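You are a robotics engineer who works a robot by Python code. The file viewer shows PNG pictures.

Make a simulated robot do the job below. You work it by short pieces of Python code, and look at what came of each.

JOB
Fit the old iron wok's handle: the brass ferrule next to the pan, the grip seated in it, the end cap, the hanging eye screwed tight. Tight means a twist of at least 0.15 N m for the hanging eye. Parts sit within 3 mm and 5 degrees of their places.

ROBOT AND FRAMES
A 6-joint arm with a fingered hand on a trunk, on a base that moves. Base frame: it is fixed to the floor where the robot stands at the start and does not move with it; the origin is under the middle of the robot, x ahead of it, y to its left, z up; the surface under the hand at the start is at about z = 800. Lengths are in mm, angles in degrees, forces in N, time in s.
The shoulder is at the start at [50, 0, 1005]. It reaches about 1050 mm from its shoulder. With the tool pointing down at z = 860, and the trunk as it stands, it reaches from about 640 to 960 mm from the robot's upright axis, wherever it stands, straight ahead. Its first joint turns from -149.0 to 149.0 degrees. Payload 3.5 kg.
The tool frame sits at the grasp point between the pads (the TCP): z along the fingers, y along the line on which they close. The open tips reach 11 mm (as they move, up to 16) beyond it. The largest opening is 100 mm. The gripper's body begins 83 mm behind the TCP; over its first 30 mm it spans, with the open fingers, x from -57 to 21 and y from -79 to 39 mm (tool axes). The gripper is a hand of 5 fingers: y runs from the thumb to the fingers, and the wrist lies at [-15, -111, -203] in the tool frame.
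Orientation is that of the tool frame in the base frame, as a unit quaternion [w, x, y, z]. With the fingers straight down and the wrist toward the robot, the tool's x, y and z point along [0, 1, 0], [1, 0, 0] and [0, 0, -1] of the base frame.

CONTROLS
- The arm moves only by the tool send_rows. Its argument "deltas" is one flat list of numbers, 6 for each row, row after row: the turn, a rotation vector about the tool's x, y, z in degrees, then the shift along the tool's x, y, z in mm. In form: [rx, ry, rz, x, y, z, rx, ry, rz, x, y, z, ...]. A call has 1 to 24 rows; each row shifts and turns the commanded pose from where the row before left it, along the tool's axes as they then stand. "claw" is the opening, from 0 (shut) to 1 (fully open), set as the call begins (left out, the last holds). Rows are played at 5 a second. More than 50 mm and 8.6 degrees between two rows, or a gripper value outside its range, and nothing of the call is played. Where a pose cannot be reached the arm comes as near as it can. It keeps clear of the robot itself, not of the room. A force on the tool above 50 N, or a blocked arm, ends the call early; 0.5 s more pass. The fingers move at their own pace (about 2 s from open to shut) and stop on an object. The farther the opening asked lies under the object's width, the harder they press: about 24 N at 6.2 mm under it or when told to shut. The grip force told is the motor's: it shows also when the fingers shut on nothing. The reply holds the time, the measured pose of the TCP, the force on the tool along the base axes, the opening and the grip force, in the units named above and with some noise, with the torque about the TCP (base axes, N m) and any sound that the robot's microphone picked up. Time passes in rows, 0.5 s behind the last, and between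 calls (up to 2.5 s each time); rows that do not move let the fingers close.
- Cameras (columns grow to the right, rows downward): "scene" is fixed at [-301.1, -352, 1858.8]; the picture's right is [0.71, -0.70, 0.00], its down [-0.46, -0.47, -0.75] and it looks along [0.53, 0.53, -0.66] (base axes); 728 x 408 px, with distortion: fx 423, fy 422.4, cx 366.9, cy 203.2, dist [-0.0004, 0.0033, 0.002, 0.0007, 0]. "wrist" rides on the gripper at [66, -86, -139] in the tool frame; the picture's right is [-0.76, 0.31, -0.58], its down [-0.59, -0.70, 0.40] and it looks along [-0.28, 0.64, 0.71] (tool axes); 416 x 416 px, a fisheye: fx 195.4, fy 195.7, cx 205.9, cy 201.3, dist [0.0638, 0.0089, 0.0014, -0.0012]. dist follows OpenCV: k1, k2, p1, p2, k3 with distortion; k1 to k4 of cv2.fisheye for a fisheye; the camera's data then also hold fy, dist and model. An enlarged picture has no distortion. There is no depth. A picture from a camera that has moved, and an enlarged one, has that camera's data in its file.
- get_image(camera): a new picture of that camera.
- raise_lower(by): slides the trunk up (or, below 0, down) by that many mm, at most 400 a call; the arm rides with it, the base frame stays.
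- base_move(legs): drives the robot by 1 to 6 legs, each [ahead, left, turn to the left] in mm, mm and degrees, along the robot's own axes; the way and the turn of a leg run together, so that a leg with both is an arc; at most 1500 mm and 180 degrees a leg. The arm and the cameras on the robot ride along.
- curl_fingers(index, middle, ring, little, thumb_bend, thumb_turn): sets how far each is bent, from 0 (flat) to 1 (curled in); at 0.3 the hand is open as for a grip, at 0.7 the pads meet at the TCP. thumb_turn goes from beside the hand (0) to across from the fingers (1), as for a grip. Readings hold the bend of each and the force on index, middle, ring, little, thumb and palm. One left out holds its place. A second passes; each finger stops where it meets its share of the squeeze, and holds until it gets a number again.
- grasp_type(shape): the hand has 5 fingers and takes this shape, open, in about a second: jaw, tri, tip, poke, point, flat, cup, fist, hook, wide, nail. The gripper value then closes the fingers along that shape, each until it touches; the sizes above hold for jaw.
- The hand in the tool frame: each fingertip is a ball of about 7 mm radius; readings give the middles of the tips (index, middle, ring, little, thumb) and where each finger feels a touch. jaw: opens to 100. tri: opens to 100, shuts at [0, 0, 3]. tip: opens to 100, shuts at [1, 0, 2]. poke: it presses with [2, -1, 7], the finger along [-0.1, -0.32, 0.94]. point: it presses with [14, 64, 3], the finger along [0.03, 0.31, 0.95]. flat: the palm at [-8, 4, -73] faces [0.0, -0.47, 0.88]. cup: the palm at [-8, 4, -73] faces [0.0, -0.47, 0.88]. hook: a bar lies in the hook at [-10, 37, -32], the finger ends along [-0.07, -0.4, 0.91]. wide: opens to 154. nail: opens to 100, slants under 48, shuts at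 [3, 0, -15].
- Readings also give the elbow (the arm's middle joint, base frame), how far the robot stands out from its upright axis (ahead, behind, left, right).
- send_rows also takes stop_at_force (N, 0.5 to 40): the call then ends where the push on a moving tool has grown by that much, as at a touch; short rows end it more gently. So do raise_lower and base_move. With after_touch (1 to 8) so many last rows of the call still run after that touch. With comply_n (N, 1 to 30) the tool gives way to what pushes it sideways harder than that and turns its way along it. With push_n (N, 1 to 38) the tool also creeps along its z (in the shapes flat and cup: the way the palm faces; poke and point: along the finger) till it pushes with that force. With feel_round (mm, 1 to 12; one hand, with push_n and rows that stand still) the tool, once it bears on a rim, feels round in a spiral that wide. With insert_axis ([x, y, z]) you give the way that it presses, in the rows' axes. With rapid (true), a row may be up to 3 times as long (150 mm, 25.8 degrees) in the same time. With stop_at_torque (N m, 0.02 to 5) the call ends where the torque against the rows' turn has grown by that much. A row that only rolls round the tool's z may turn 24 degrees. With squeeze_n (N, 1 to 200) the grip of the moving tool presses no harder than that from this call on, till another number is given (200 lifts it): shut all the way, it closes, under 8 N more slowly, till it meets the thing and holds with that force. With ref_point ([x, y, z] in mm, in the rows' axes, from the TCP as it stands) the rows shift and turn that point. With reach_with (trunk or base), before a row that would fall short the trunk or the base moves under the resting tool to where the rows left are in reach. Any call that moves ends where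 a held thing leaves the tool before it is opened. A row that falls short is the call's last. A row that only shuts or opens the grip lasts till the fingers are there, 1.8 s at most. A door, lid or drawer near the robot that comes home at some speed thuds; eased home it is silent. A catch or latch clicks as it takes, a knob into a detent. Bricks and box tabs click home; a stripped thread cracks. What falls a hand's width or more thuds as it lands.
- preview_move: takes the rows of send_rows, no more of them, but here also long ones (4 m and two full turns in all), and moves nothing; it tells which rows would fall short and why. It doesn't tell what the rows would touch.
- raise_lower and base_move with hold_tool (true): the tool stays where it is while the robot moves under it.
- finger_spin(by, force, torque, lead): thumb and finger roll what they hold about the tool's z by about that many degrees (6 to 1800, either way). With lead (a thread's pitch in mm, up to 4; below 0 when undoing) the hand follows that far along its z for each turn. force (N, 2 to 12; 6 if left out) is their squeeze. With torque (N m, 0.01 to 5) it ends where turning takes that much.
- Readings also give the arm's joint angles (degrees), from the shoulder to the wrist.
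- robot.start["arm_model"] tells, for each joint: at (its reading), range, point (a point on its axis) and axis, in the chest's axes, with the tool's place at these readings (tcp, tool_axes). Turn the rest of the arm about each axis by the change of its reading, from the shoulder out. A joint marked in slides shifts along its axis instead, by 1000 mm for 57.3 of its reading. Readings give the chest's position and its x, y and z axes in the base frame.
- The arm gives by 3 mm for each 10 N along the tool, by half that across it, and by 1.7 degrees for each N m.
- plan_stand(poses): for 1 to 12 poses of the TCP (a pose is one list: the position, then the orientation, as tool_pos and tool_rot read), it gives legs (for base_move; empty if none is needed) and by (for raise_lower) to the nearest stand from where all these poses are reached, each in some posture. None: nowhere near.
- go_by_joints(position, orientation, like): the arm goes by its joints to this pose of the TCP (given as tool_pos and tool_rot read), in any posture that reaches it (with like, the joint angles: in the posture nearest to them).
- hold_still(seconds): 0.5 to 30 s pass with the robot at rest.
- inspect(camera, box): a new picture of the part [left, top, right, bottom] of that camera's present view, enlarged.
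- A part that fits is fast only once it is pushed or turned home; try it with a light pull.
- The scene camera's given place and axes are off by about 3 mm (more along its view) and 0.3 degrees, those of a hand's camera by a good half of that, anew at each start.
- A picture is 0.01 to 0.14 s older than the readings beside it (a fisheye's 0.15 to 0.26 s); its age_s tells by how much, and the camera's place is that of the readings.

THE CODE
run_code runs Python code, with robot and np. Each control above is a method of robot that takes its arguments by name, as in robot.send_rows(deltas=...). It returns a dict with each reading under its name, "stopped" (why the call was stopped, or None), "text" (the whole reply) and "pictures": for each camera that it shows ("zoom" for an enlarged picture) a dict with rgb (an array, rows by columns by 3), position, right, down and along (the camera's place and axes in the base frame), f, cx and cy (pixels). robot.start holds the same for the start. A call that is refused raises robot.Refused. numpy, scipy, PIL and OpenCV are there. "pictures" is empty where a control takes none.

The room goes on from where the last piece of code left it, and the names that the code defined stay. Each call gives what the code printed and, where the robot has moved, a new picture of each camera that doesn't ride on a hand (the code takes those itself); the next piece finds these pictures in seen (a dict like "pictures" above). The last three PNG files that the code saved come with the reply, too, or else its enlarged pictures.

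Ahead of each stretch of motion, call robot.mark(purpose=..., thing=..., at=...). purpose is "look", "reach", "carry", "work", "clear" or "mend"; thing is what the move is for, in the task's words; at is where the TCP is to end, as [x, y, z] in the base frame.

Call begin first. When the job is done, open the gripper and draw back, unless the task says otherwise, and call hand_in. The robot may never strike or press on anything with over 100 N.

Request:
begin()

```text
The code runs in /workdir/runs/start0.
time: 0.0
tool_pos: [553.0, -278.0, 1063.5]
tool_rot: [0.0, 0.707, 0.707, 0.0]
wrist_force: [-0.3, 0.3, -0.1]
torque: [0.02, 0.01, -0.02]
grip_width: 100.0
finger_force: 0.1
shape: jaw
bend: [0.3, 0.3, 0.3, 0.3, 0.3, 0.98]
finger forces: [0.1, 0.1, 0.1, 0.0, 0.1, 0.0]
fingertips: [[5.9, 55.1, 0.1], [-11.1, 56.6, 3.6], [-28.3, 57.2, -0.6], [-43.2, 52.4, -20.9], [-0.4, -58.1, 3.9]]
joint angles: [36.8, 118.2, 0.0, 4.3, 21.1, -87.2, -31.9]
elbow: [370.6, -238.5, 1217.9]
trunk travel left (down, up): [-500.0, 210.0]
robot x, y, heading: [-2.2, 0.8, 0.1]
stands out: [625.0, 310.0, 310.0, 344.0]
chest position: [-0.0, -0.6, 1004.4]
chest axes: [[1.0, 0.0, -0.0004], [0.0, 1.0, 0.0], [0.0004, 0.0, 1.0]]
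at 0 s; pictures: scene
```

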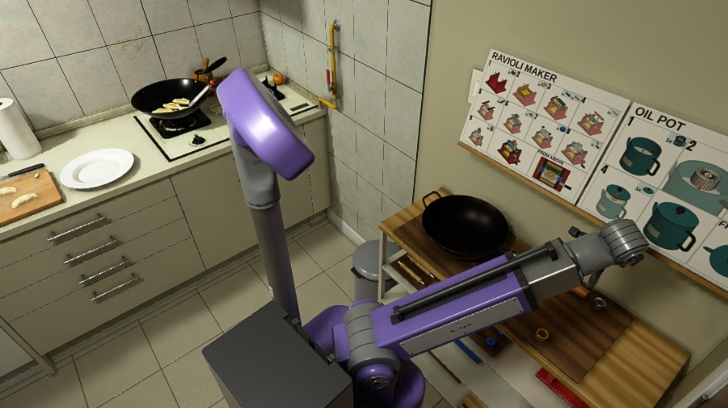

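```python
import pickle, json
from PIL import Image
print(robot.start.keys())
print(robot.start['arm_model'])
print({k:v for k,v in robot.start['pictures']['scene'].items() if k!='rgb'})
r=robot.get_image(camera='wrist')
print(r.keys()); print(r['text'])
w=r['pictures']['wrist']
print({k:v for k,v in w.items() if k!='rgb'})
Image.fromarray(w['rgb']).resize((832,832),Image.LANCZOS).save('w0.png')
z=robot.inspect(camera='scene',box=[380,160,728,408])
print(z['text'])
print({k:v for k,v in z['pictures']['zoom'].items() if k!='rgb'})
Image.fromarray(z['pictures']['zoom']['rgb']).save('z0.png')
z=robot.inspect(camera='scene',box=[510,260,640,360])
Image.fromarray(z['pictures']['zoom']['rgb']).save('z1.png')
```

```text
dict_keys(['stopped', 'text', 'time', 'tool_pos', 'tool_rot', 'wrist_force', 'torque', 'grip_width', 'finger_force', 'shape', 'bend', 'finger forces', 'fingertips', 'joint angles', 'elbow', 'trunk travel left (down, up)', 'robot x, y, heading', 'stands out', 'chest position', 'chest axes', 'pictures', 'arm_model'])
{'at': [36.77, 118.16, 0.0, 4.3, 21.14, -87.24, -31.89], 'range': [[-147.0, 147.0], [38.0, 138.0], [0.0, 0.0], [0.0, 19.0], [-164.0, 164.0], [-115.0, 115.0], [-172.0, 172.0]], 'point': [[49.6, 0.0, -129.7], [49.6, 0.0, 0.3], [303.8, -189.9, 170.3], [370.9, -240.1, 215.2], [370.9, -240.1, 215.2], [441.5, -292.9, 262.5], [480.6, -292.9, 210.6]], 'axis': [[0.0004, 0.0, -1.0], [-0.5986, -0.8011, -0.0002], [0.0, 0.0, 0.0], [0.706, -0.5277, 0.4722], [0.706, -0.5277, 0.4722], [-0.4218, -0.849, -0.3181], [0.6021, -0.0001, -0.7984]], 'slides': [False, False, False, True, False, False, False], 'tcp': [552.8, -277.9, 59.6], 'tool_axes': [[0.0001, 1.0, 0.0], [1.0, -0.0001, 0.0004], [0.0004, 0.0, -1.0]]}
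{'position': array([-301.1, -352. , 1858.8]), 'right': array([ 0.713 , -0.7011,  0.    ]), 'down': array([-0.4639, -0.4717, -0.7499]), 'along': array([ 0.5258,  0.5347, -0.6616]), 'f': 423.0, 'cx': 366.9, 'cy': 203.2, 'fy': 422.4, 'dist': array([-0.0004,  0.0033,  0.002 ,  0.0007,  0.    ]), 'model': 'radial', 'age_s': 0.025}
dict_keys(['stopped', 'text', 'taken', 'pictures'])
taken
{'position': array([ 468.5, -212. , 1202.2]), 'right': array([ 0.3076, -0.7572,  0.5763]), 'down': array([-0.7031, -0.589 , -0.3985]), 'along': array([ 0.6412, -0.2826, -0.7134]), 'f': 195.4, 'cx': 205.9, 'cy': 201.3, 'fy': 195.7, 'dist': array([ 0.0638,  0.0089,  0.0014, -0.0012]), 'model': 'fisheye', 'age_s': 0.185}
1.65 times; it has an f, cx and cy of its own
{'position': array([-301.1, -352. , 1858.8]), 'right': array([ 0.713 , -0.7011,  0.    ]), 'down': array([-0.4639, -0.4717, -0.7499]), 'along': array([ 0.5258,  0.5347, -0.6616]), 'f': 696.5, 'cx': 121.6, 'cy': 72.0, 'age_s': 0.025}
at 0 s; pictures: w0.png, z0.png, z1.png
```

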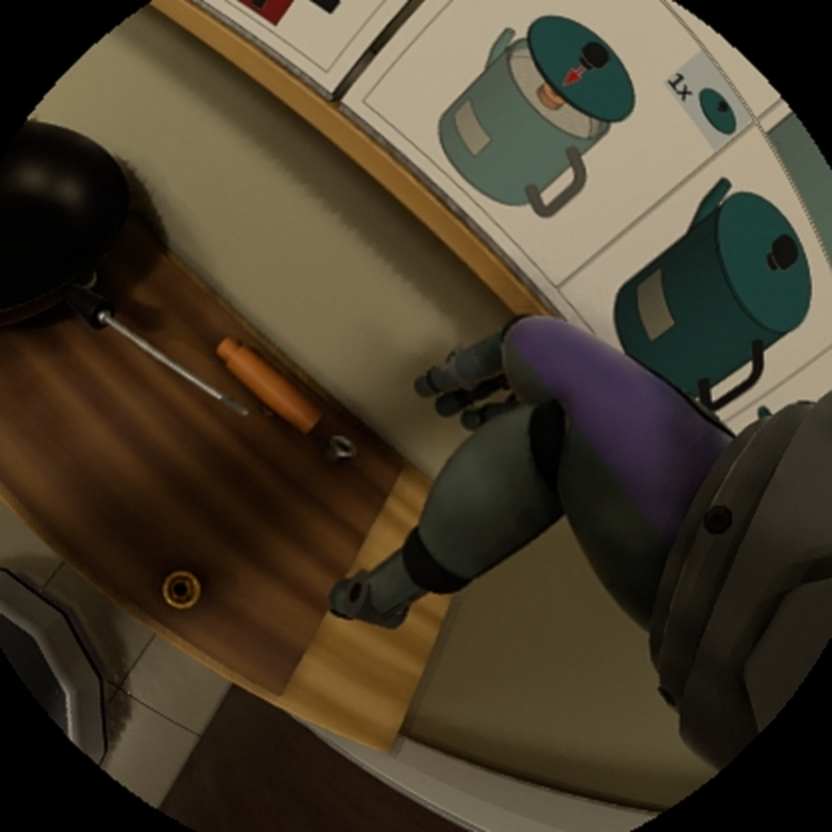

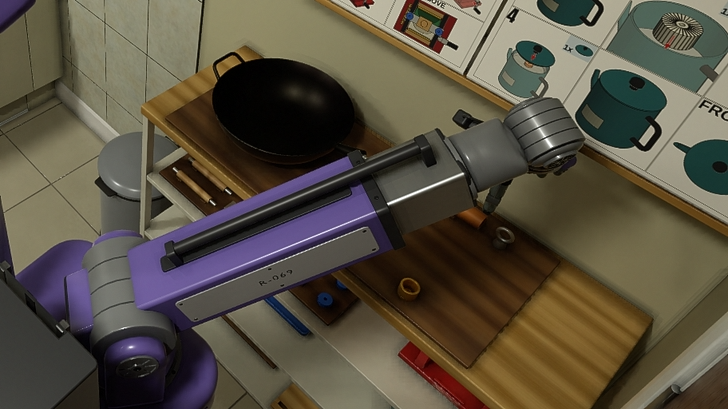

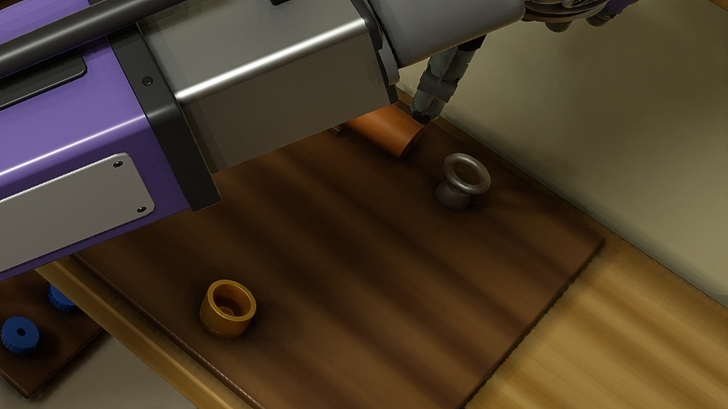

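```python
def zoom(cam,box,name):
    z=robot.inspect(camera=cam,box=box)
    p=z['pictures']['zoom']
    Image.fromarray(p['rgb']).save(name)
    print(z['text'],p['rgb'].shape,{k:v for k,v in p.items() if k!='rgb'})
    return p
W0=w
a=zoom('wrist',[20,125,130,235],'a.png')
b=zoom('wrist',[100,160,190,250],'b.png')
c=zoom('wrist',[60,265,120,325],'c.png')
```

```text
2.30 times; it has an f, cx and cy of its own (416, 416, 3) {'position': array([ 468.5, -212. , 1202.2]), 'right': array([ 0.3076, -0.7572,  0.5763]), 'down': array([-0.7031, -0.589 , -0.3985]), 'along': array([ 0.6412, -0.2826, -0.7134]), 'f': 449.7, 'cx': 598.6, 'cy': 278.7, 'age_s': 0.185}
4.11 times; it has an f, cx and cy of its own (416, 416, 3) {'position': array([ 468.5, -212. , 1202.2]), 'right': array([ 0.3076, -0.7572,  0.5763]), 'down': array([-0.7031, -0.589 , -0.3985]), 'along': array([ 0.6412, -0.2826, -0.7134]), 'f': 804.0, 'cx': 481.5, 'cy': 190.5, 'age_s': 0.185}
4.03 times; it has an f, cx and cy of its own (416, 416, 3) {'position': array([ 468.5, -212. , 1202.2]), 'right': array([ 0.3076, -0.7572,  0.5763]), 'down': array([-0.7031, -0.589 , -0.3985]), 'along': array([ 0.6412, -0.2826, -0.7134]), 'f': 786.9, 'cx': 792.1, 'cy': -266.8, 'age_s': 0.185}
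at 0 s; pictures: a.png, b.png, c.png
```

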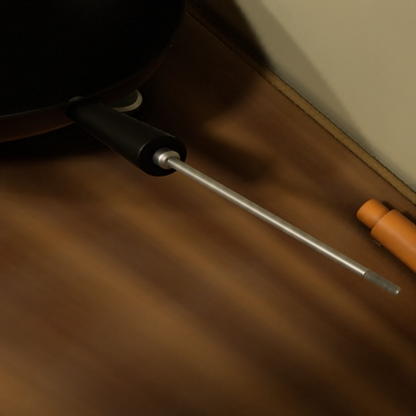

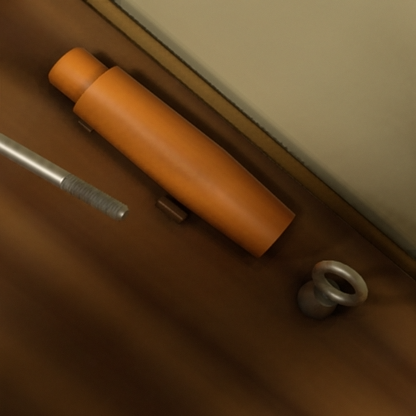

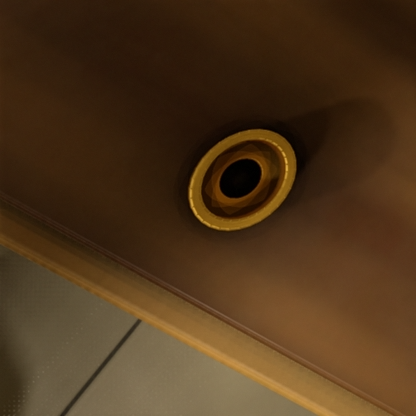

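```python
def zoom(cam,box,name,gain=1.0,up=2,gamma=1.0):
    z=robot.inspect(camera=cam,box=box)
    p=z['pictures']['zoom']
    im=(np.clip((p['rgb']/255.*gain),0,1)**gamma*255).astype(np.uint8)
    im=Image.fromarray(im)
    if up!=1: im=im.resize((im.width*up,im.height*up),Image.BICUBIC)
    im.save(name)
    print(name,z['text'],p['rgb'].shape,p['f'],p['cx'],p['cy'])
    return p
a1=zoom('wrist',[25,125,70,170],'a.png',gamma=0.6)
b1=zoom('wrist',[150,205,190,245],'b.png',gamma=0.6)
c1=zoom('scene',[410,180,560,290],'c.png',gamma=0.6,up=2)
```

```text
a.png 4.57 times; it has an f, cx and cy of its own (416, 416, 3) 892.1 1134.9 529.5
b.png 7.94 times; it has an f, cx and cy of its own (416, 416, 3) 1551.9 501.4 13.8
c.png 3.71 times; it has an f, cx and cy of its own (409, 728, 3) 1568.6 -73.7 86.7
at 0 s; pictures: a.png, b.png, c.png
```

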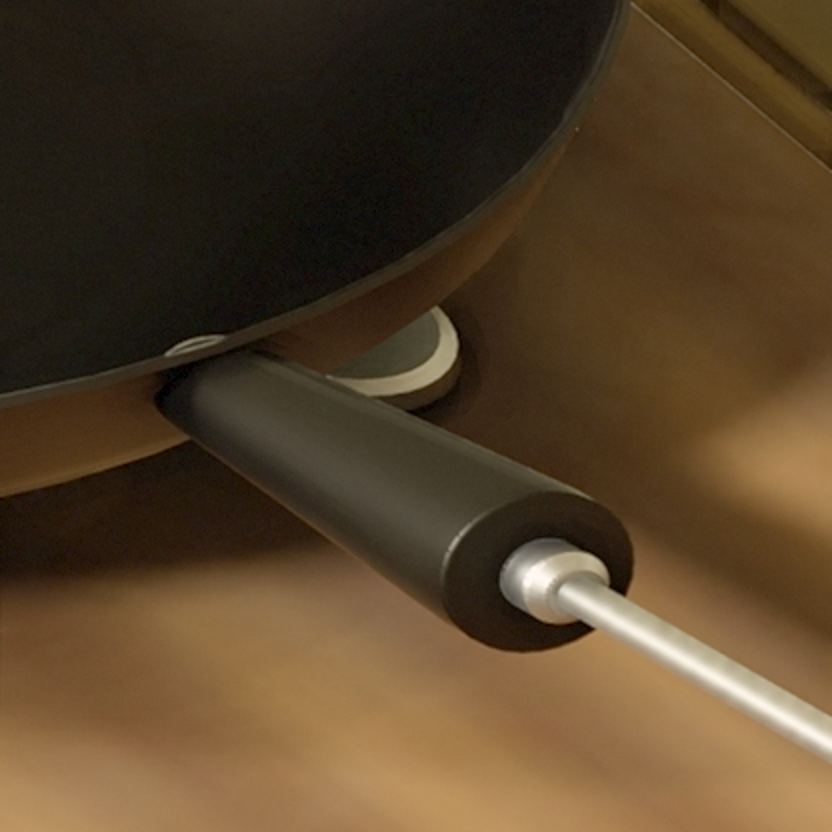

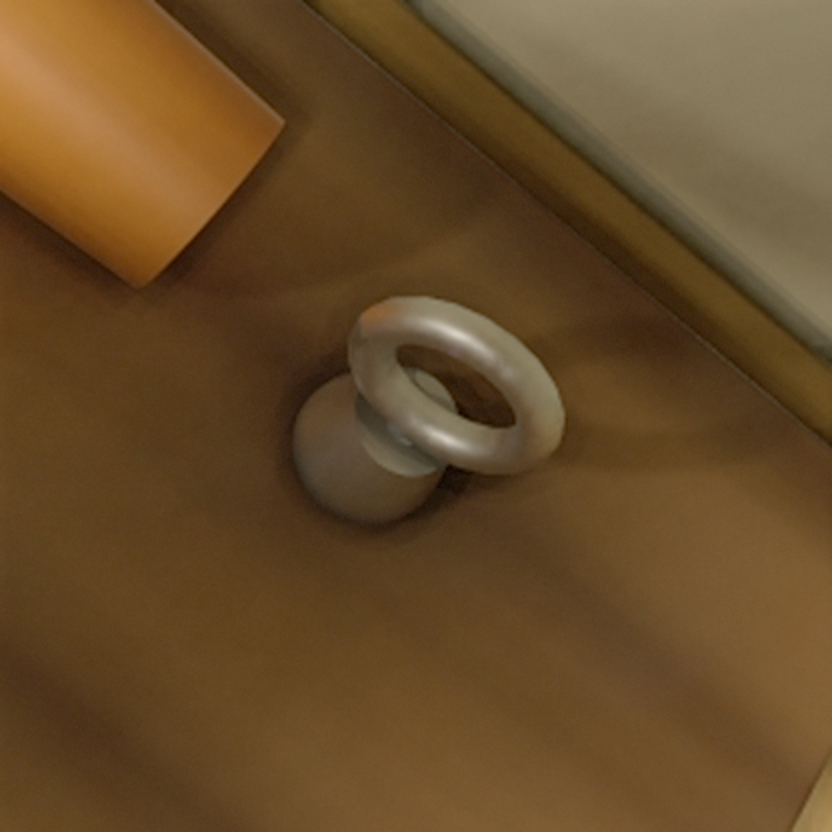

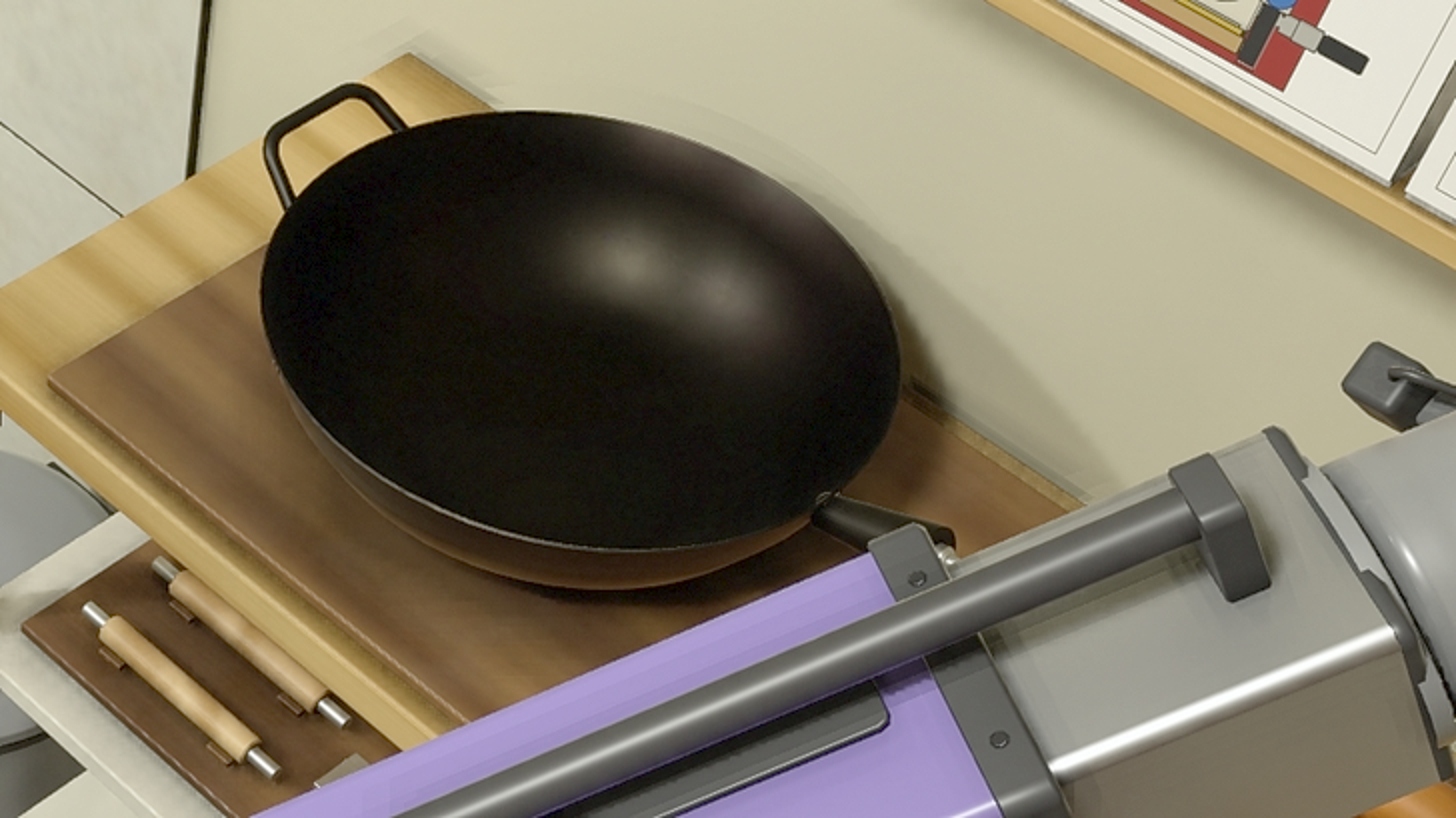

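```python
import cv2
from scipy.spatial.transform import Rotation as Rot
np.set_printoptions(precision=2,suppress=True,linewidth=150)
def ray(p,u,v):
    if p.get('model')=='fisheye':
        K=np.array([[p['f'],0,p['cx']],[0,p['fy'],p['cy']],[0,0,1.]])
        xy=cv2.fisheye.undistortPoints(np.array([[[u,v]]],float),K,np.array(p['dist'],float)).ravel()
    elif p.get('model')=='radial':
        K=np.array([[p['f'],0,p['cx']],[0,p['fy'],p['cy']],[0,0,1.]])
        xy=cv2.undistortPoints(np.array([[[u,v]]],float),K,np.array(p['dist'],float)).ravel()
    else:
        xy=np.array([(u-p['cx'])/p['f'],(v-p['cy'])/p['f']])
    d=xy[0]*p['right']+xy[1]*p['down']+p['along']
    return np.array(p['position'],float),d/np.linalg.norm(d)
def proj(p,X):
    X=np.atleast_2d(X)-p['position']
    c=np.stack([X@p['right'],X@p['down'],X@p['along']],1)
    if p.get('model')=='fisheye':
        r=np.hypot(c[:,0],c[:,1]); th=np.arctan2(r,c[:,2]); k=p['dist']
        td=th*(1+k[0]*th**2+k[1]*th**4+k[2]*th**6+k[3]*th**8)
        return np.stack([p['cx']+p['f']*td*c[:,0]/r,p['cy']+p['fy']*td*c[:,1]/r],1)
    return np.stack([p['cx']+p['f']*c[:,0]/c[:,2],p['cy']+p.get('fy',p['f'])*c[:,1]/c[:,2]],1)
def onz(p,u,v,z):
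    o,d=ray(p,u,v); return o+d*(z-o[2])/d[2]
def tri(*rays):
    A=np.zeros((3,3));b=np.zeros(3)
    for o,d in rays:
        M=np.eye(3)-np.outer(d,d);A+=M;b+=M@o
    X=np.linalg.solve(A,b)
    return X,[float(np.linalg.norm(np.cross(X-o,d))) for o,d in rays]
def up(u,v,k=2): return ((u+0.5)/k-0.5,(v+0.5)/k-0.5)
s1=zoom('scene',[525,320,560,350],'a.png',gamma=0.7)
s2=zoom('scene',[575,280,615,315],'b.png',gamma=0.7)
s3=zoom('scene',[490,230,540,270],'c.png',gamma=0.7)
```

```text
a.png 13.64 times; it has an f, cx and cy of its own (409, 728, 3) 5771.5 -2026.0 -1589.7
b.png 11.66 times; it has an f, cx and cy of its own (409, 728, 3) 4933.6 -2290.3 -891.9
c.png 10.19 times; it has an f, cx and cy of its own (409, 728, 3) 4308.3 -1142.6 -271.5
at 0 s; pictures: a.png, b.png, c.png
```

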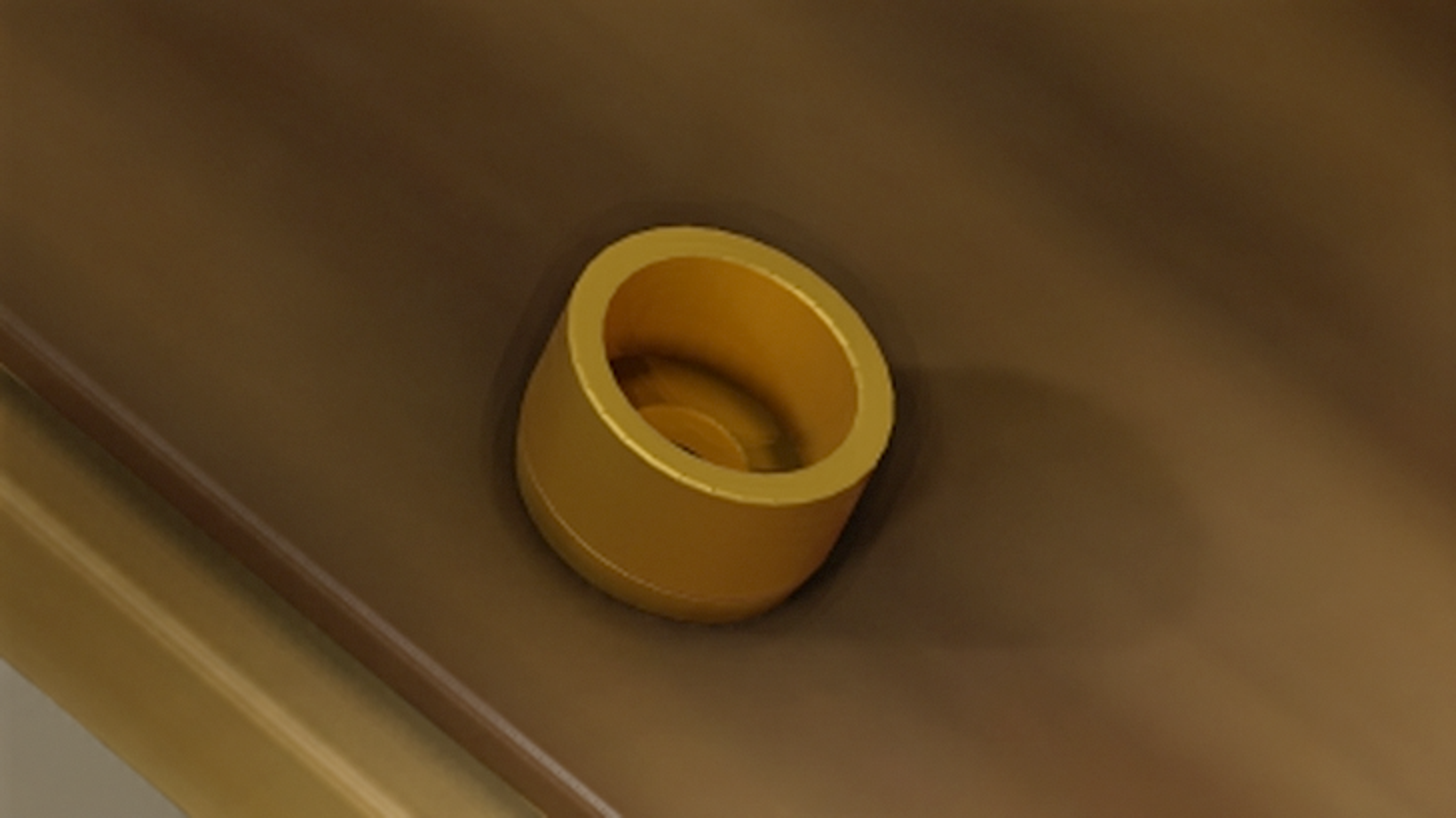

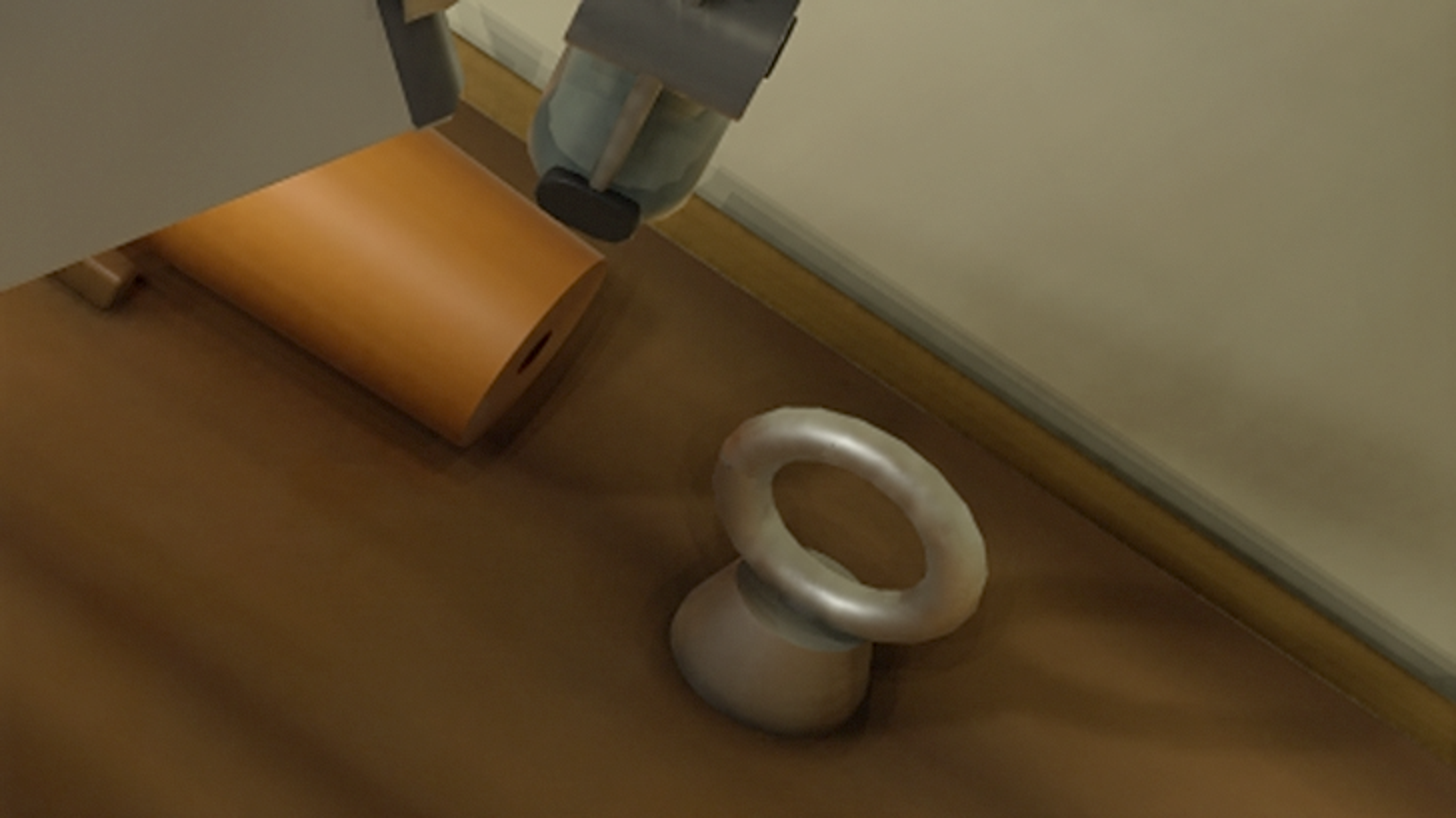

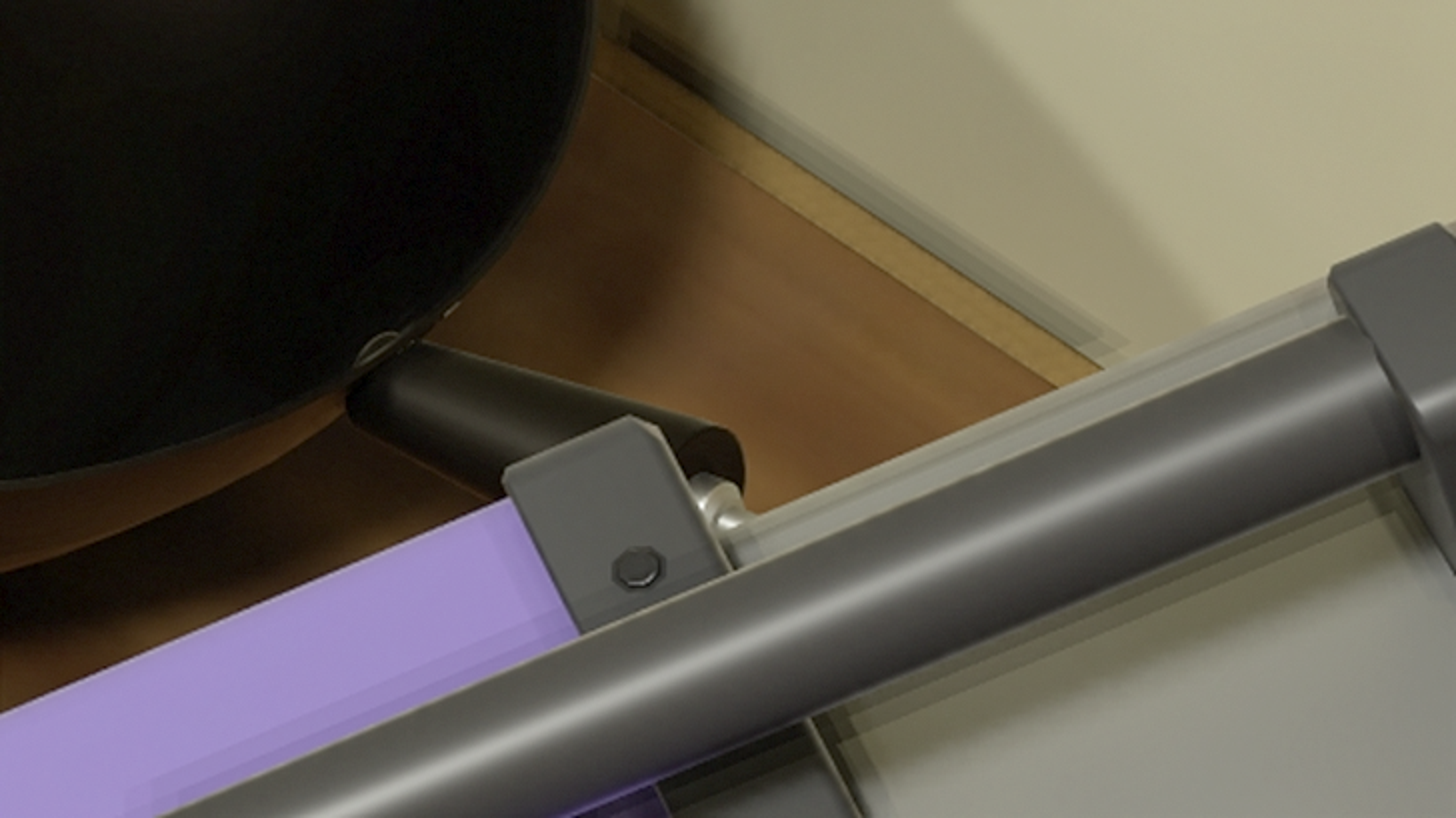

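```python
S0=robot.start['pictures']['scene']
print('ferrule top',tri(ray(s1,*up(731,365)),ray(c,242,180)))
print('eye ring',tri(ray(s2,*up(850,525)),ray(b1,*up(457,386))))
print('eye base',tri(ray(s2,*up(770,655)),ray(b1,*up(370,447))))
print('grip end',tri(ray(s2,*up(536,352)),ray(b1,*up(213,205))))
print('rod base',tri(ray(s3,*up(735,520)),ray(a1,*up(578,597))))
print('rivet',tri(ray(s3,*up(378,350)),ray(a1,*up(197,347))))
for z in (800,810,815):
    print(z,'disc edge',onz(a1,*up(458,345),z),onz(a1,*up(390,395),z),onz(a1,*up(330,378),z),onz(a1,*up(437,307),z))
print('disc',tri(ray(s3,*up(453,308)),ray(a1,*up(420,380))))
for nm,uv in dict(tl=(52,382),).items(): print(nm,onz(c1,*up(*uv),805))
for uv in [(379,226),(441,187),(689,354),(650,408),(635,320),(580,384)]: print(uv,onz(S0,*uv,800))
for uv in [(57,55),(100,75),(277,234),(85,125),(170,210)]: print(uv,onz(b,*uv,820))
o,d=ray(a,397,290); print(o,d)
for z in range(880,1000,10): print(onz(a,397,290,z))
```

```text
ferrule top (array([ 476.1 , -237.  ,  837.22]), [1.186047182844225, 1.186047182844239])
eye ring (array([ 681.89, -304.25,  841.13]), [1.3831052615832968, 1.383105261583281])
eye base (array([ 681.58, -304.17,  814.22]), [1.3649207071591085, 1.3649207071593703])
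grip end (array([ 688.65, -264.86,  832.04]), [1.3437994185788404, 1.3437994185788957])
rod base (array([604.1 , -61.67, 908.11]), [0.7294039522453094, 0.7294039522453791])
rivet (array([612.26,   0.02, 891.11]), [0.3906602625997447, 0.3906602625997566])
800 disc edge [683.98  43.05 800.  ] [667.11  40.08 800.  ] [663.27  47.29 800.  ] [688.31  51.02 800.  ]
810 disc edge [678.62  36.71 810.  ] [662.17  33.81 810.  ] [658.42  40.84 810.  ] [682.85  44.48 810.  ]
815 disc edge [675.94  33.53 815.  ] [659.7   30.68 815.  ] [656.    37.62 815.  ] [680.12  41.21 815.  ]
disc (array([638.37,  -1.76, 875.46]), [5.024464228392586, 5.024464228392537])
tl [499.21 327.91 805.  ]
(379, 226) [484.87 385.78 800.  ]
(441, 187) [817.44 367.53 800.  ]
(689, 354) [ 728.83 -539.14  800.  ]
(650, 408) [ 503.67 -517.04  800.  ]
(635, 320) [ 734.62 -398.32  800.  ]
(580, 384) [ 439.47 -371.65  800.  ]
(57, 55) [ 708.67 -124.96  820.  ]
(100, 75) [ 713.64 -145.68  820.  ]
(277, 234) [ 696.08 -264.84  820.  ]
(85, 125) [ 685.03 -157.03  820.  ]
(170, 210) [ 672.44 -213.42  820.  ]
[ 468.5 -212.  1202.2] [ 0.44  0.04 -0.9 ]
[ 627.88 -198.2   880.  ]
[ 622.93 -198.63  890.  ]
[ 617.98 -199.06  900.  ]
[ 613.04 -199.48  910.  ]
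[ 608.09 -199.91  920.  ]
[ 603.14 -200.34  930.  ]
[ 598.2  -200.77  940.  ]
[ 593.25 -201.2   950.  ]
[ 588.31 -201.63  960.  ]
[ 583.36 -202.05  970.  ]
[ 578.41 -202.48  980.  ]
[ 573.47 -202.91  990.  ]
at 0 s; pictures: none, as the robot has not moved
```

```python
print('ledge',tri(ray(c1,*up(1400,186)),ray(W0,*up(338,99))))
a2=zoom('wrist',[95,180,135,220],'a.png',gamma=0.7)
b2=zoom('wrist',[102,160,165,223],'b.png',gamma=0.7)
c2=zoom('scene',[330,200,728,408],'c.png',gamma=0.7)
```

```text
ledge (array([ 656.54, -145.74, 1130.95]), [1.6480892234873563, 1.6480892234874474])
a.png 7.94 times; it has an f, cx and cy of its own (416, 416, 3) 1551.9 983.2 219.4
b.png 5.74 times; it has an f, cx and cy of its own (416, 416, 3) 1121.5 653.5 270.0
c.png 1.83 times; it has an f, cx and cy of its own (409, 728, 3) 776.0 67.6 29.4
at 0 s; pictures: a.png, b.png, c.png
```

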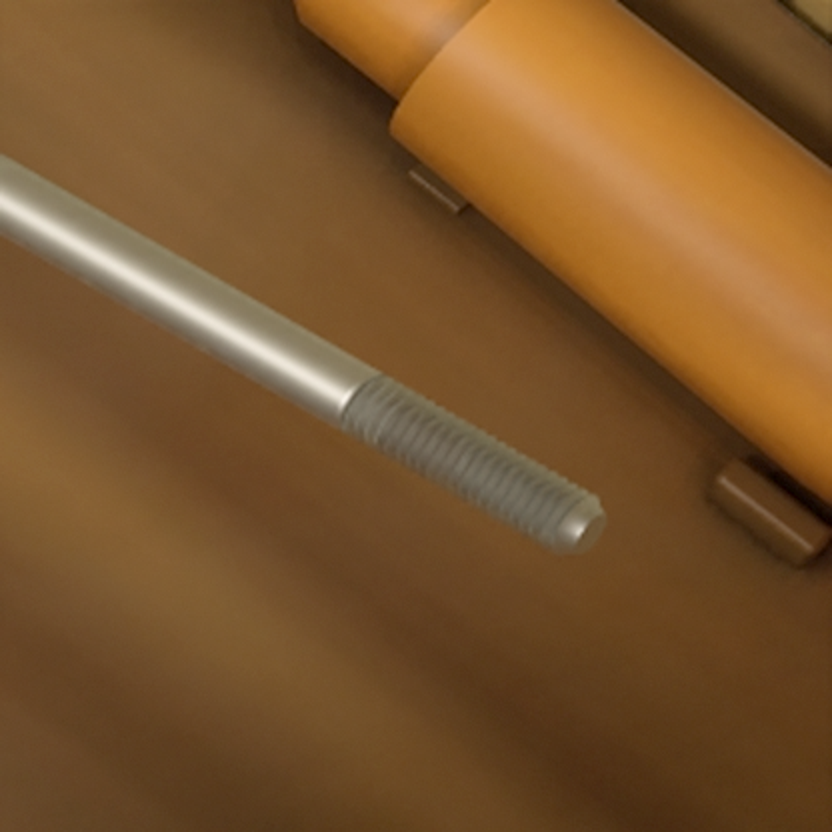

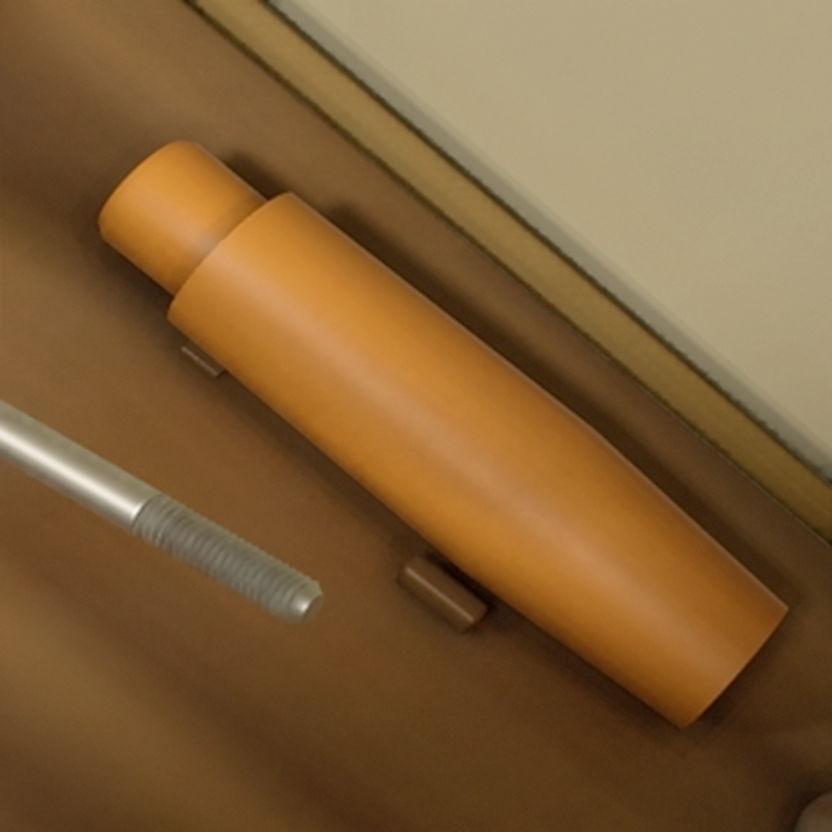

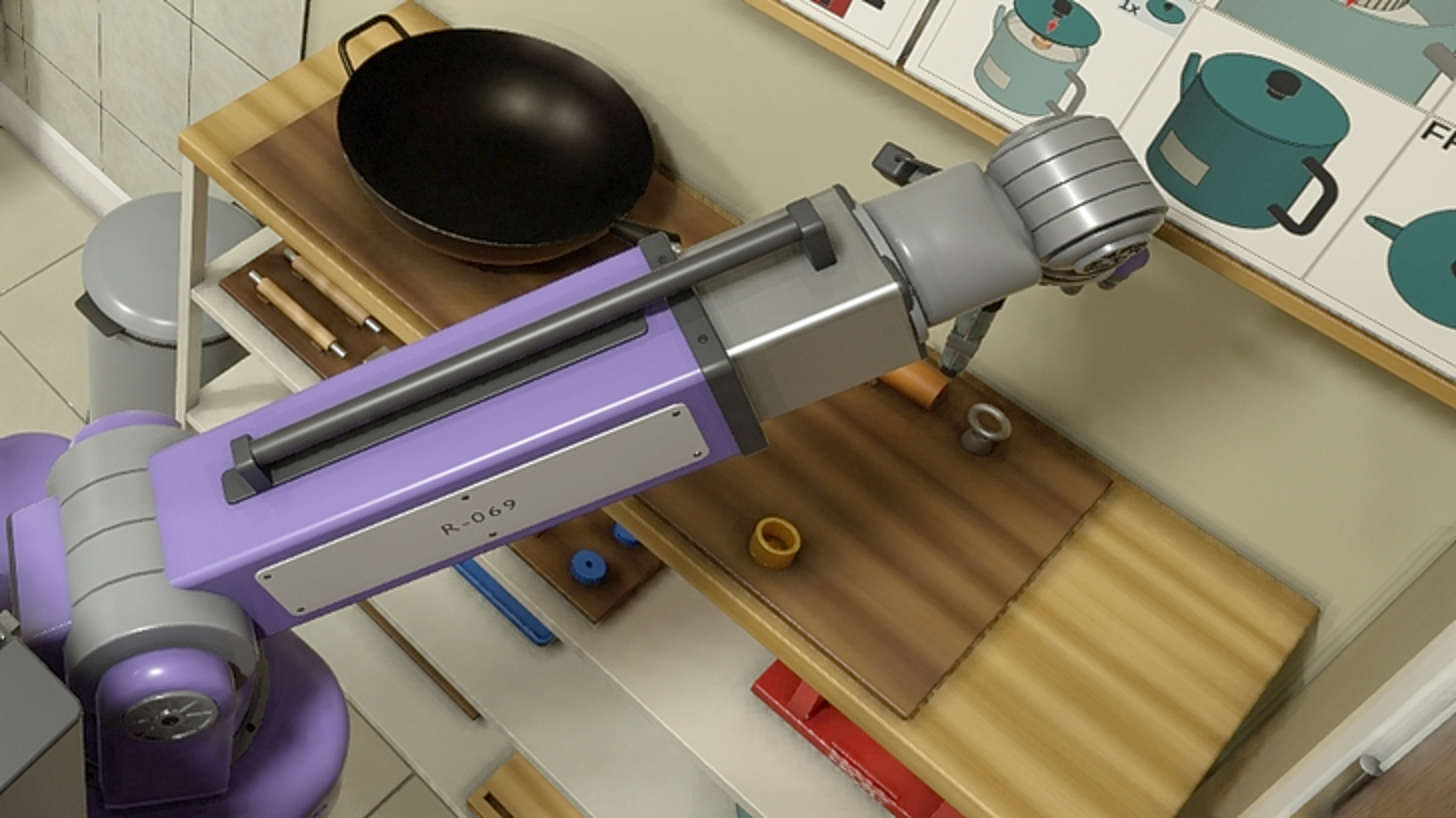

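```python
from scipy.optimize import least_squares
def plane_of(p,uv1,uv2):
    o,d1=ray(p,*uv1);_,d2=ray(p,*uv2);n=np.cross(d1,d2);return o,n/np.linalg.norm(n)
def line2(pl1,pl2):
    (o1,n1),(o2,n2)=pl1,pl2;d=np.cross(n1,n2);d/=np.linalg.norm(d)
    P=np.linalg.solve(np.array([n1,n2,[0,1,0]]),[n1@o1,n2@o2,-200]);return P,d
# ledge lower front edge
print(line2(plane_of(c1,up(987,3),up(1455,265)),plane_of(W0,up(153,9),up(513,312))))
print(line2(plane_of(c1,up(1052,1),up(1455,228)),plane_of(W0,up(192,3),up(556,312))))
# wok rim
rim_s=[(262,290),(290,205),(405,130),(530,112),(700,145),(830,230),(900,360),(870,455),(760,528),(630,549),(480,525),(350,452),(285,375)]
rim_w=[(3,402),(150,375),(300,318),(450,235),(540,160),(600,70),(622,5)]
def res(x):
    out=[]
    for p,L in((c1,rim_s),(a1,rim_w)):
        for uv in L:
            P=onz(p,*up(*uv),x[2]);out.append(np.hypot(*(P[:2]-x[:2]))-x[3])
    return out
f=least_squares(res,[630,165,895,165]);print(f.x,np.array(res(f.x)))
print('helper handle',onz(c1,*up(290,205),f.x[2]),onz(c1,*up(403,130),f.x[2]))
for uv in [(1318,604),(1175,816),(1111,482),(908,716),(182,137),(410,3)]: print(uv,onz(c2,*up(*uv),800),onz(c2,*up(*uv),810))
print('mat corners',tri(ray(c2,*up(1111,482)),ray(W0,*up(405,462))),tri(ray(c2,*up(908,716)),ray(W0,*up(283,693))))
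print('table corner',tri(ray(c2,*up(1318,604)),ray(W0,*up(452,597))), onz(W0,*up(390,750),800))
d1=zoom('scene',[560,270,728,408],'a.png',gamma=0.7)
d2=zoom('wrist',[100,290,330,416],'b.png',gamma=0.6)
```

```text
(array([ 665.77, -200.  , 1103.12]), array([-0.08, -1.  ,  0.  ]))
(array([ 652.45, -200.  , 1127.23]), array([-0.13, -0.99,  0.03]))
[629.51 137.28 891.83 138.87] [-0.26  0.93  0.45  0.43  0.43 -1.38  0.49 -0.19 -1.4  -0.92  0.11 -0.8  -0.82  1.75  2.51  1.27  0.17 -0.26 -1.05 -1.46]
helper handle [595.71 272.93 891.83] [675.02 269.38 891.83]
(1318, 604) [ 736.35 -540.84  800.  ] [ 726.55 -539.06  810.  ]
(1175, 816) [ 499.87 -521.84  800.  ] [ 492.3  -520.24  810.  ]
(1111, 482) [ 735.29 -394.01  800.  ] [ 725.5  -393.61  810.  ]
(908, 716) [ 439.06 -366.89  800.  ] [ 432.07 -366.75  810.  ]
(182, 137) [492.22 390.32 800.  ] [484.73 383.31 810.  ]
(410, 3) [814.86 362.16 800.  ] [804.32 355.41 810.  ]
mat corners (array([ 739.14, -394.89,  798.18]), [1.6633895728528028, 1.6633895728526693]) (array([ 433.66, -366.4 ,  807.32]), [0.4565535916749702, 0.4565535916748952])
table corner (array([ 607.07, -499.8 ,  887.22]), [37.92253809882852, 37.922538098828454]) [ 410.81 -509.63  800.  ]
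a.png 2.96 times; it has an f, cx and cy of its own (409, 728, 3) 1252.1 -361.9 -195.6
b.png 0.70 times; it has an f, cx and cy of its own (416, 416, 3) 136.0 124.0 124.0
at 0 s; pictures: a.png, b.png
```

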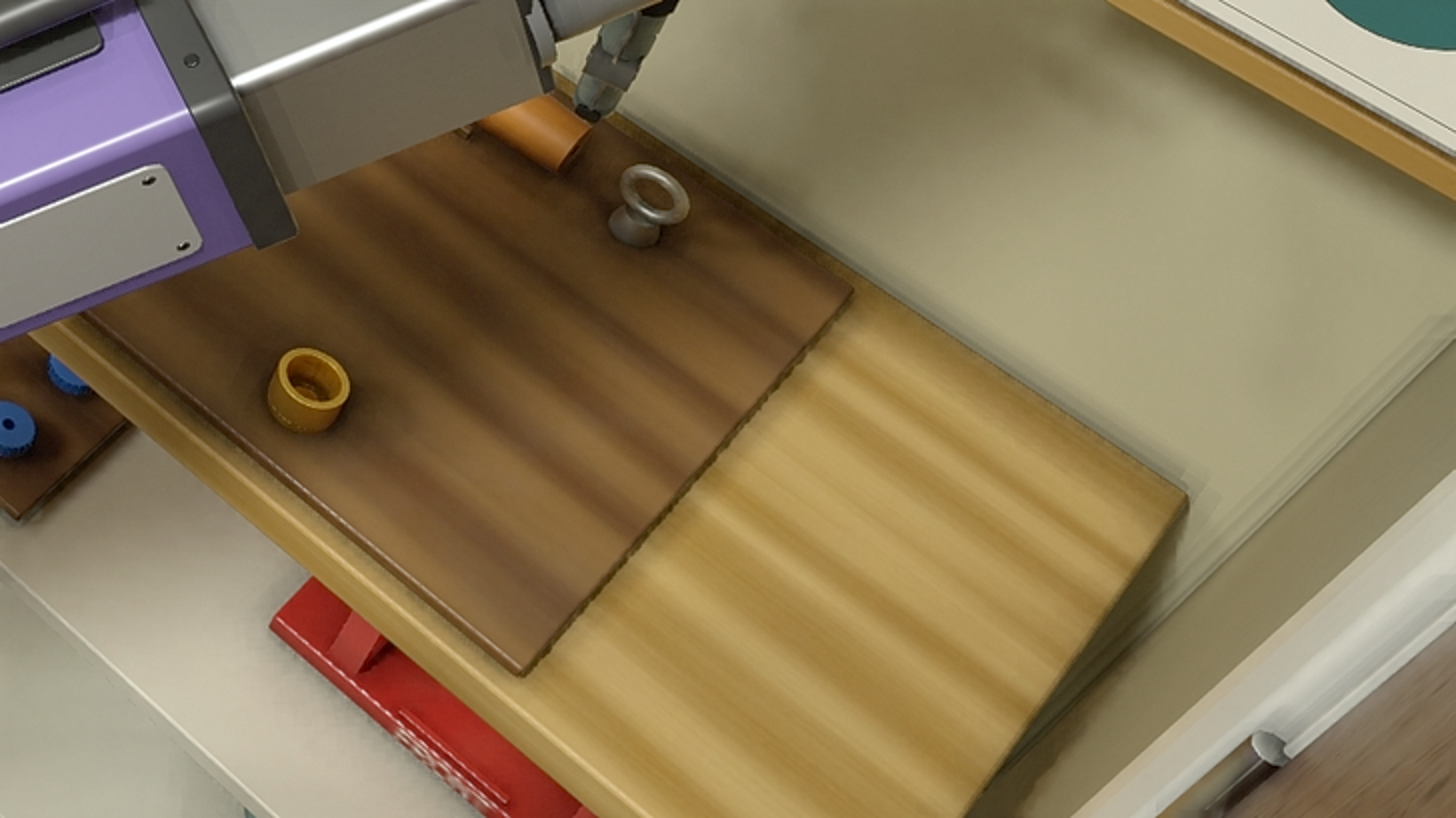

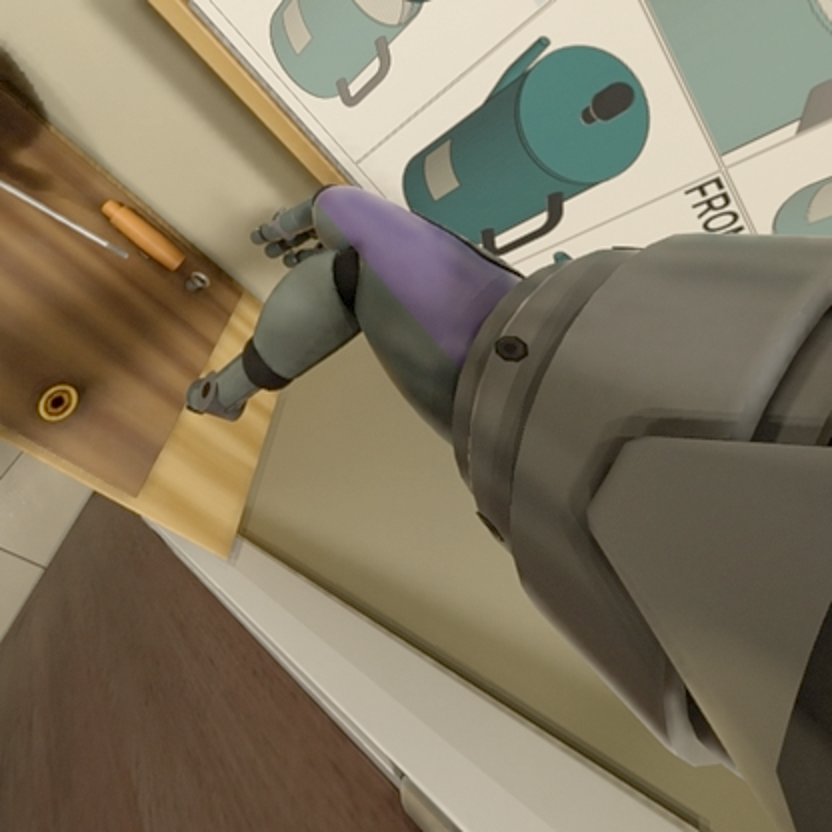

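```python
print('door bottom',onz(d2,*up(92,495),0),onz(d2,*up(3,640),0))
print('corner line on back wall')
# back wall approx: passes (745,-540),(825,362)
def onplane(p,uv,P0,n):
    o,d=ray(p,*uv);return o+d*((P0-o)@n)/(d@n)
nb=np.array([0.9962,-0.0872,0]);P0=np.array([742,-540,800.])
for uv in [(1455,342),(1200,570)]: print(onplane(d1,up(*uv),P0,nb))
print('hinge',tri(ray(d1,*up(1268,747)),ray(d2,*up(405,778))))
AM=robot.start['arm_model']
at=np.array(AM['at']);rng=np.array(AM['range']);pts=np.array(AM['point']);axs=np.array(AM['axis'])
tcp0=np.array(AM['tcp']);R0=np.array(AM['tool_axes']).T
def fk(q):
    R=np.eye(3);t=np.zeros(3);P=[]
    for i in range(7):
        P.append(R@pts[i]+t)
        dq=q[i]-at[i]
        if i==2: continue
        a=axs[i]/np.linalg.norm(axs[i])
        if AM['slides'][i]: t=t+R@a*dq*1000/57.3
        else:
            Ri=Rot.from_rotvec(a*np.radians(dq)).as_matrix()
            t=t+R@(pts[i]-Ri@pts[i]);R=R@Ri
    return R@tcp0+t,R@R0,np.array(P)
def ik(pos,R,chest,q0,heading=0.):
    Rc=Rot.from_euler('z',heading,degrees=True).as_matrix()
    idx=[0,1,3,4,5,6]
    def res(x):
        q=np.zeros(7);q[idx]=x;p,Rr,_=fk(q)
        return np.r_[Rc@p+chest-pos,200*Rot.from_matrix(Rc@Rr@R.T).as_rotvec()]
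    f=least_squares(res,np.array(q0,float)[idx]);q=np.zeros(7);q[idx]=f.x
    return q,np.linalg.norm(f.fun)
def Rq(q): return Rot.from_quat([q[1],q[2],q[3],q[0]]).as_matrix()
def qR(R):
    q=Rot.from_matrix(R).as_quat();return [q[3],q[0],q[1],q[2]]
def unit(v): v=np.array(v,float);return v/np.linalg.norm(v)
def Rzy(z,y):
    z=unit(z);y=unit(np.array(y,float)-z*(z@y));return np.stack([np.cross(y,z),y,z],1)
def rot(ax,deg): return Rot.from_rotvec(unit(ax)*np.radians(deg)).as_matrix()
# rod: vertical plane through the wok's centre and the rod base
B=np.array([604.1,-61.67,908.1]);h=unit([604.1-629.5,-61.67-137.3,0]);nv=np.cross(h,[0,0,1])
T=onplane(a2,up(592,528),B,nv);print('tip',T,np.linalg.norm(T-B),np.degrees(np.arcsin((T-B)[2]/np.linalg.norm(T-B))),np.degrees(np.arctan2(h[0],-h[1])))
print('socket face',onplane(a1,up(538,571),B,nv))
```

```text
door bottom [ 320.62 -537.5     0.  ] [  37.13 -509.33    0.  ]
corner line on back wall
[ 739.24 -571.52  951.57]
[ 739.66 -566.71  755.45]
hinge (array([ 395.18, -528.07, 1032.73]), [27.75137639977857, 27.751376399778565])
tip [ 586.02 -203.28  964.64] 153.5448801237098 21.606211988935005 -7.274884385835798
socket face [604.88 -55.53 905.54]
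at 0 s; pictures: none, as the robot has not moved
```

```python
e1=zoom('wrist',[36,130,56,150],'a.png',gamma=0.55)
e2=zoom('wrist',[0,50,110,180],'b.png',gamma=0.5)
e3=zoom('scene',[380,240,520,380],'c.png',gamma=0.7)
```

```text
a.png 7.94 times; it has an f, cx and cy of its own (416, 416, 3) 1551.9 1819.1 827.0
b.png 1.05 times; it has an f, cx and cy of its own (416, 416, 3) 205.2 439.7 439.7
c.png 2.92 times; it has an f, cx and cy of its own (409, 728, 3) 1236.2 121.5 -107.5
at 0 s; pictures: a.png, b.png, c.png
```

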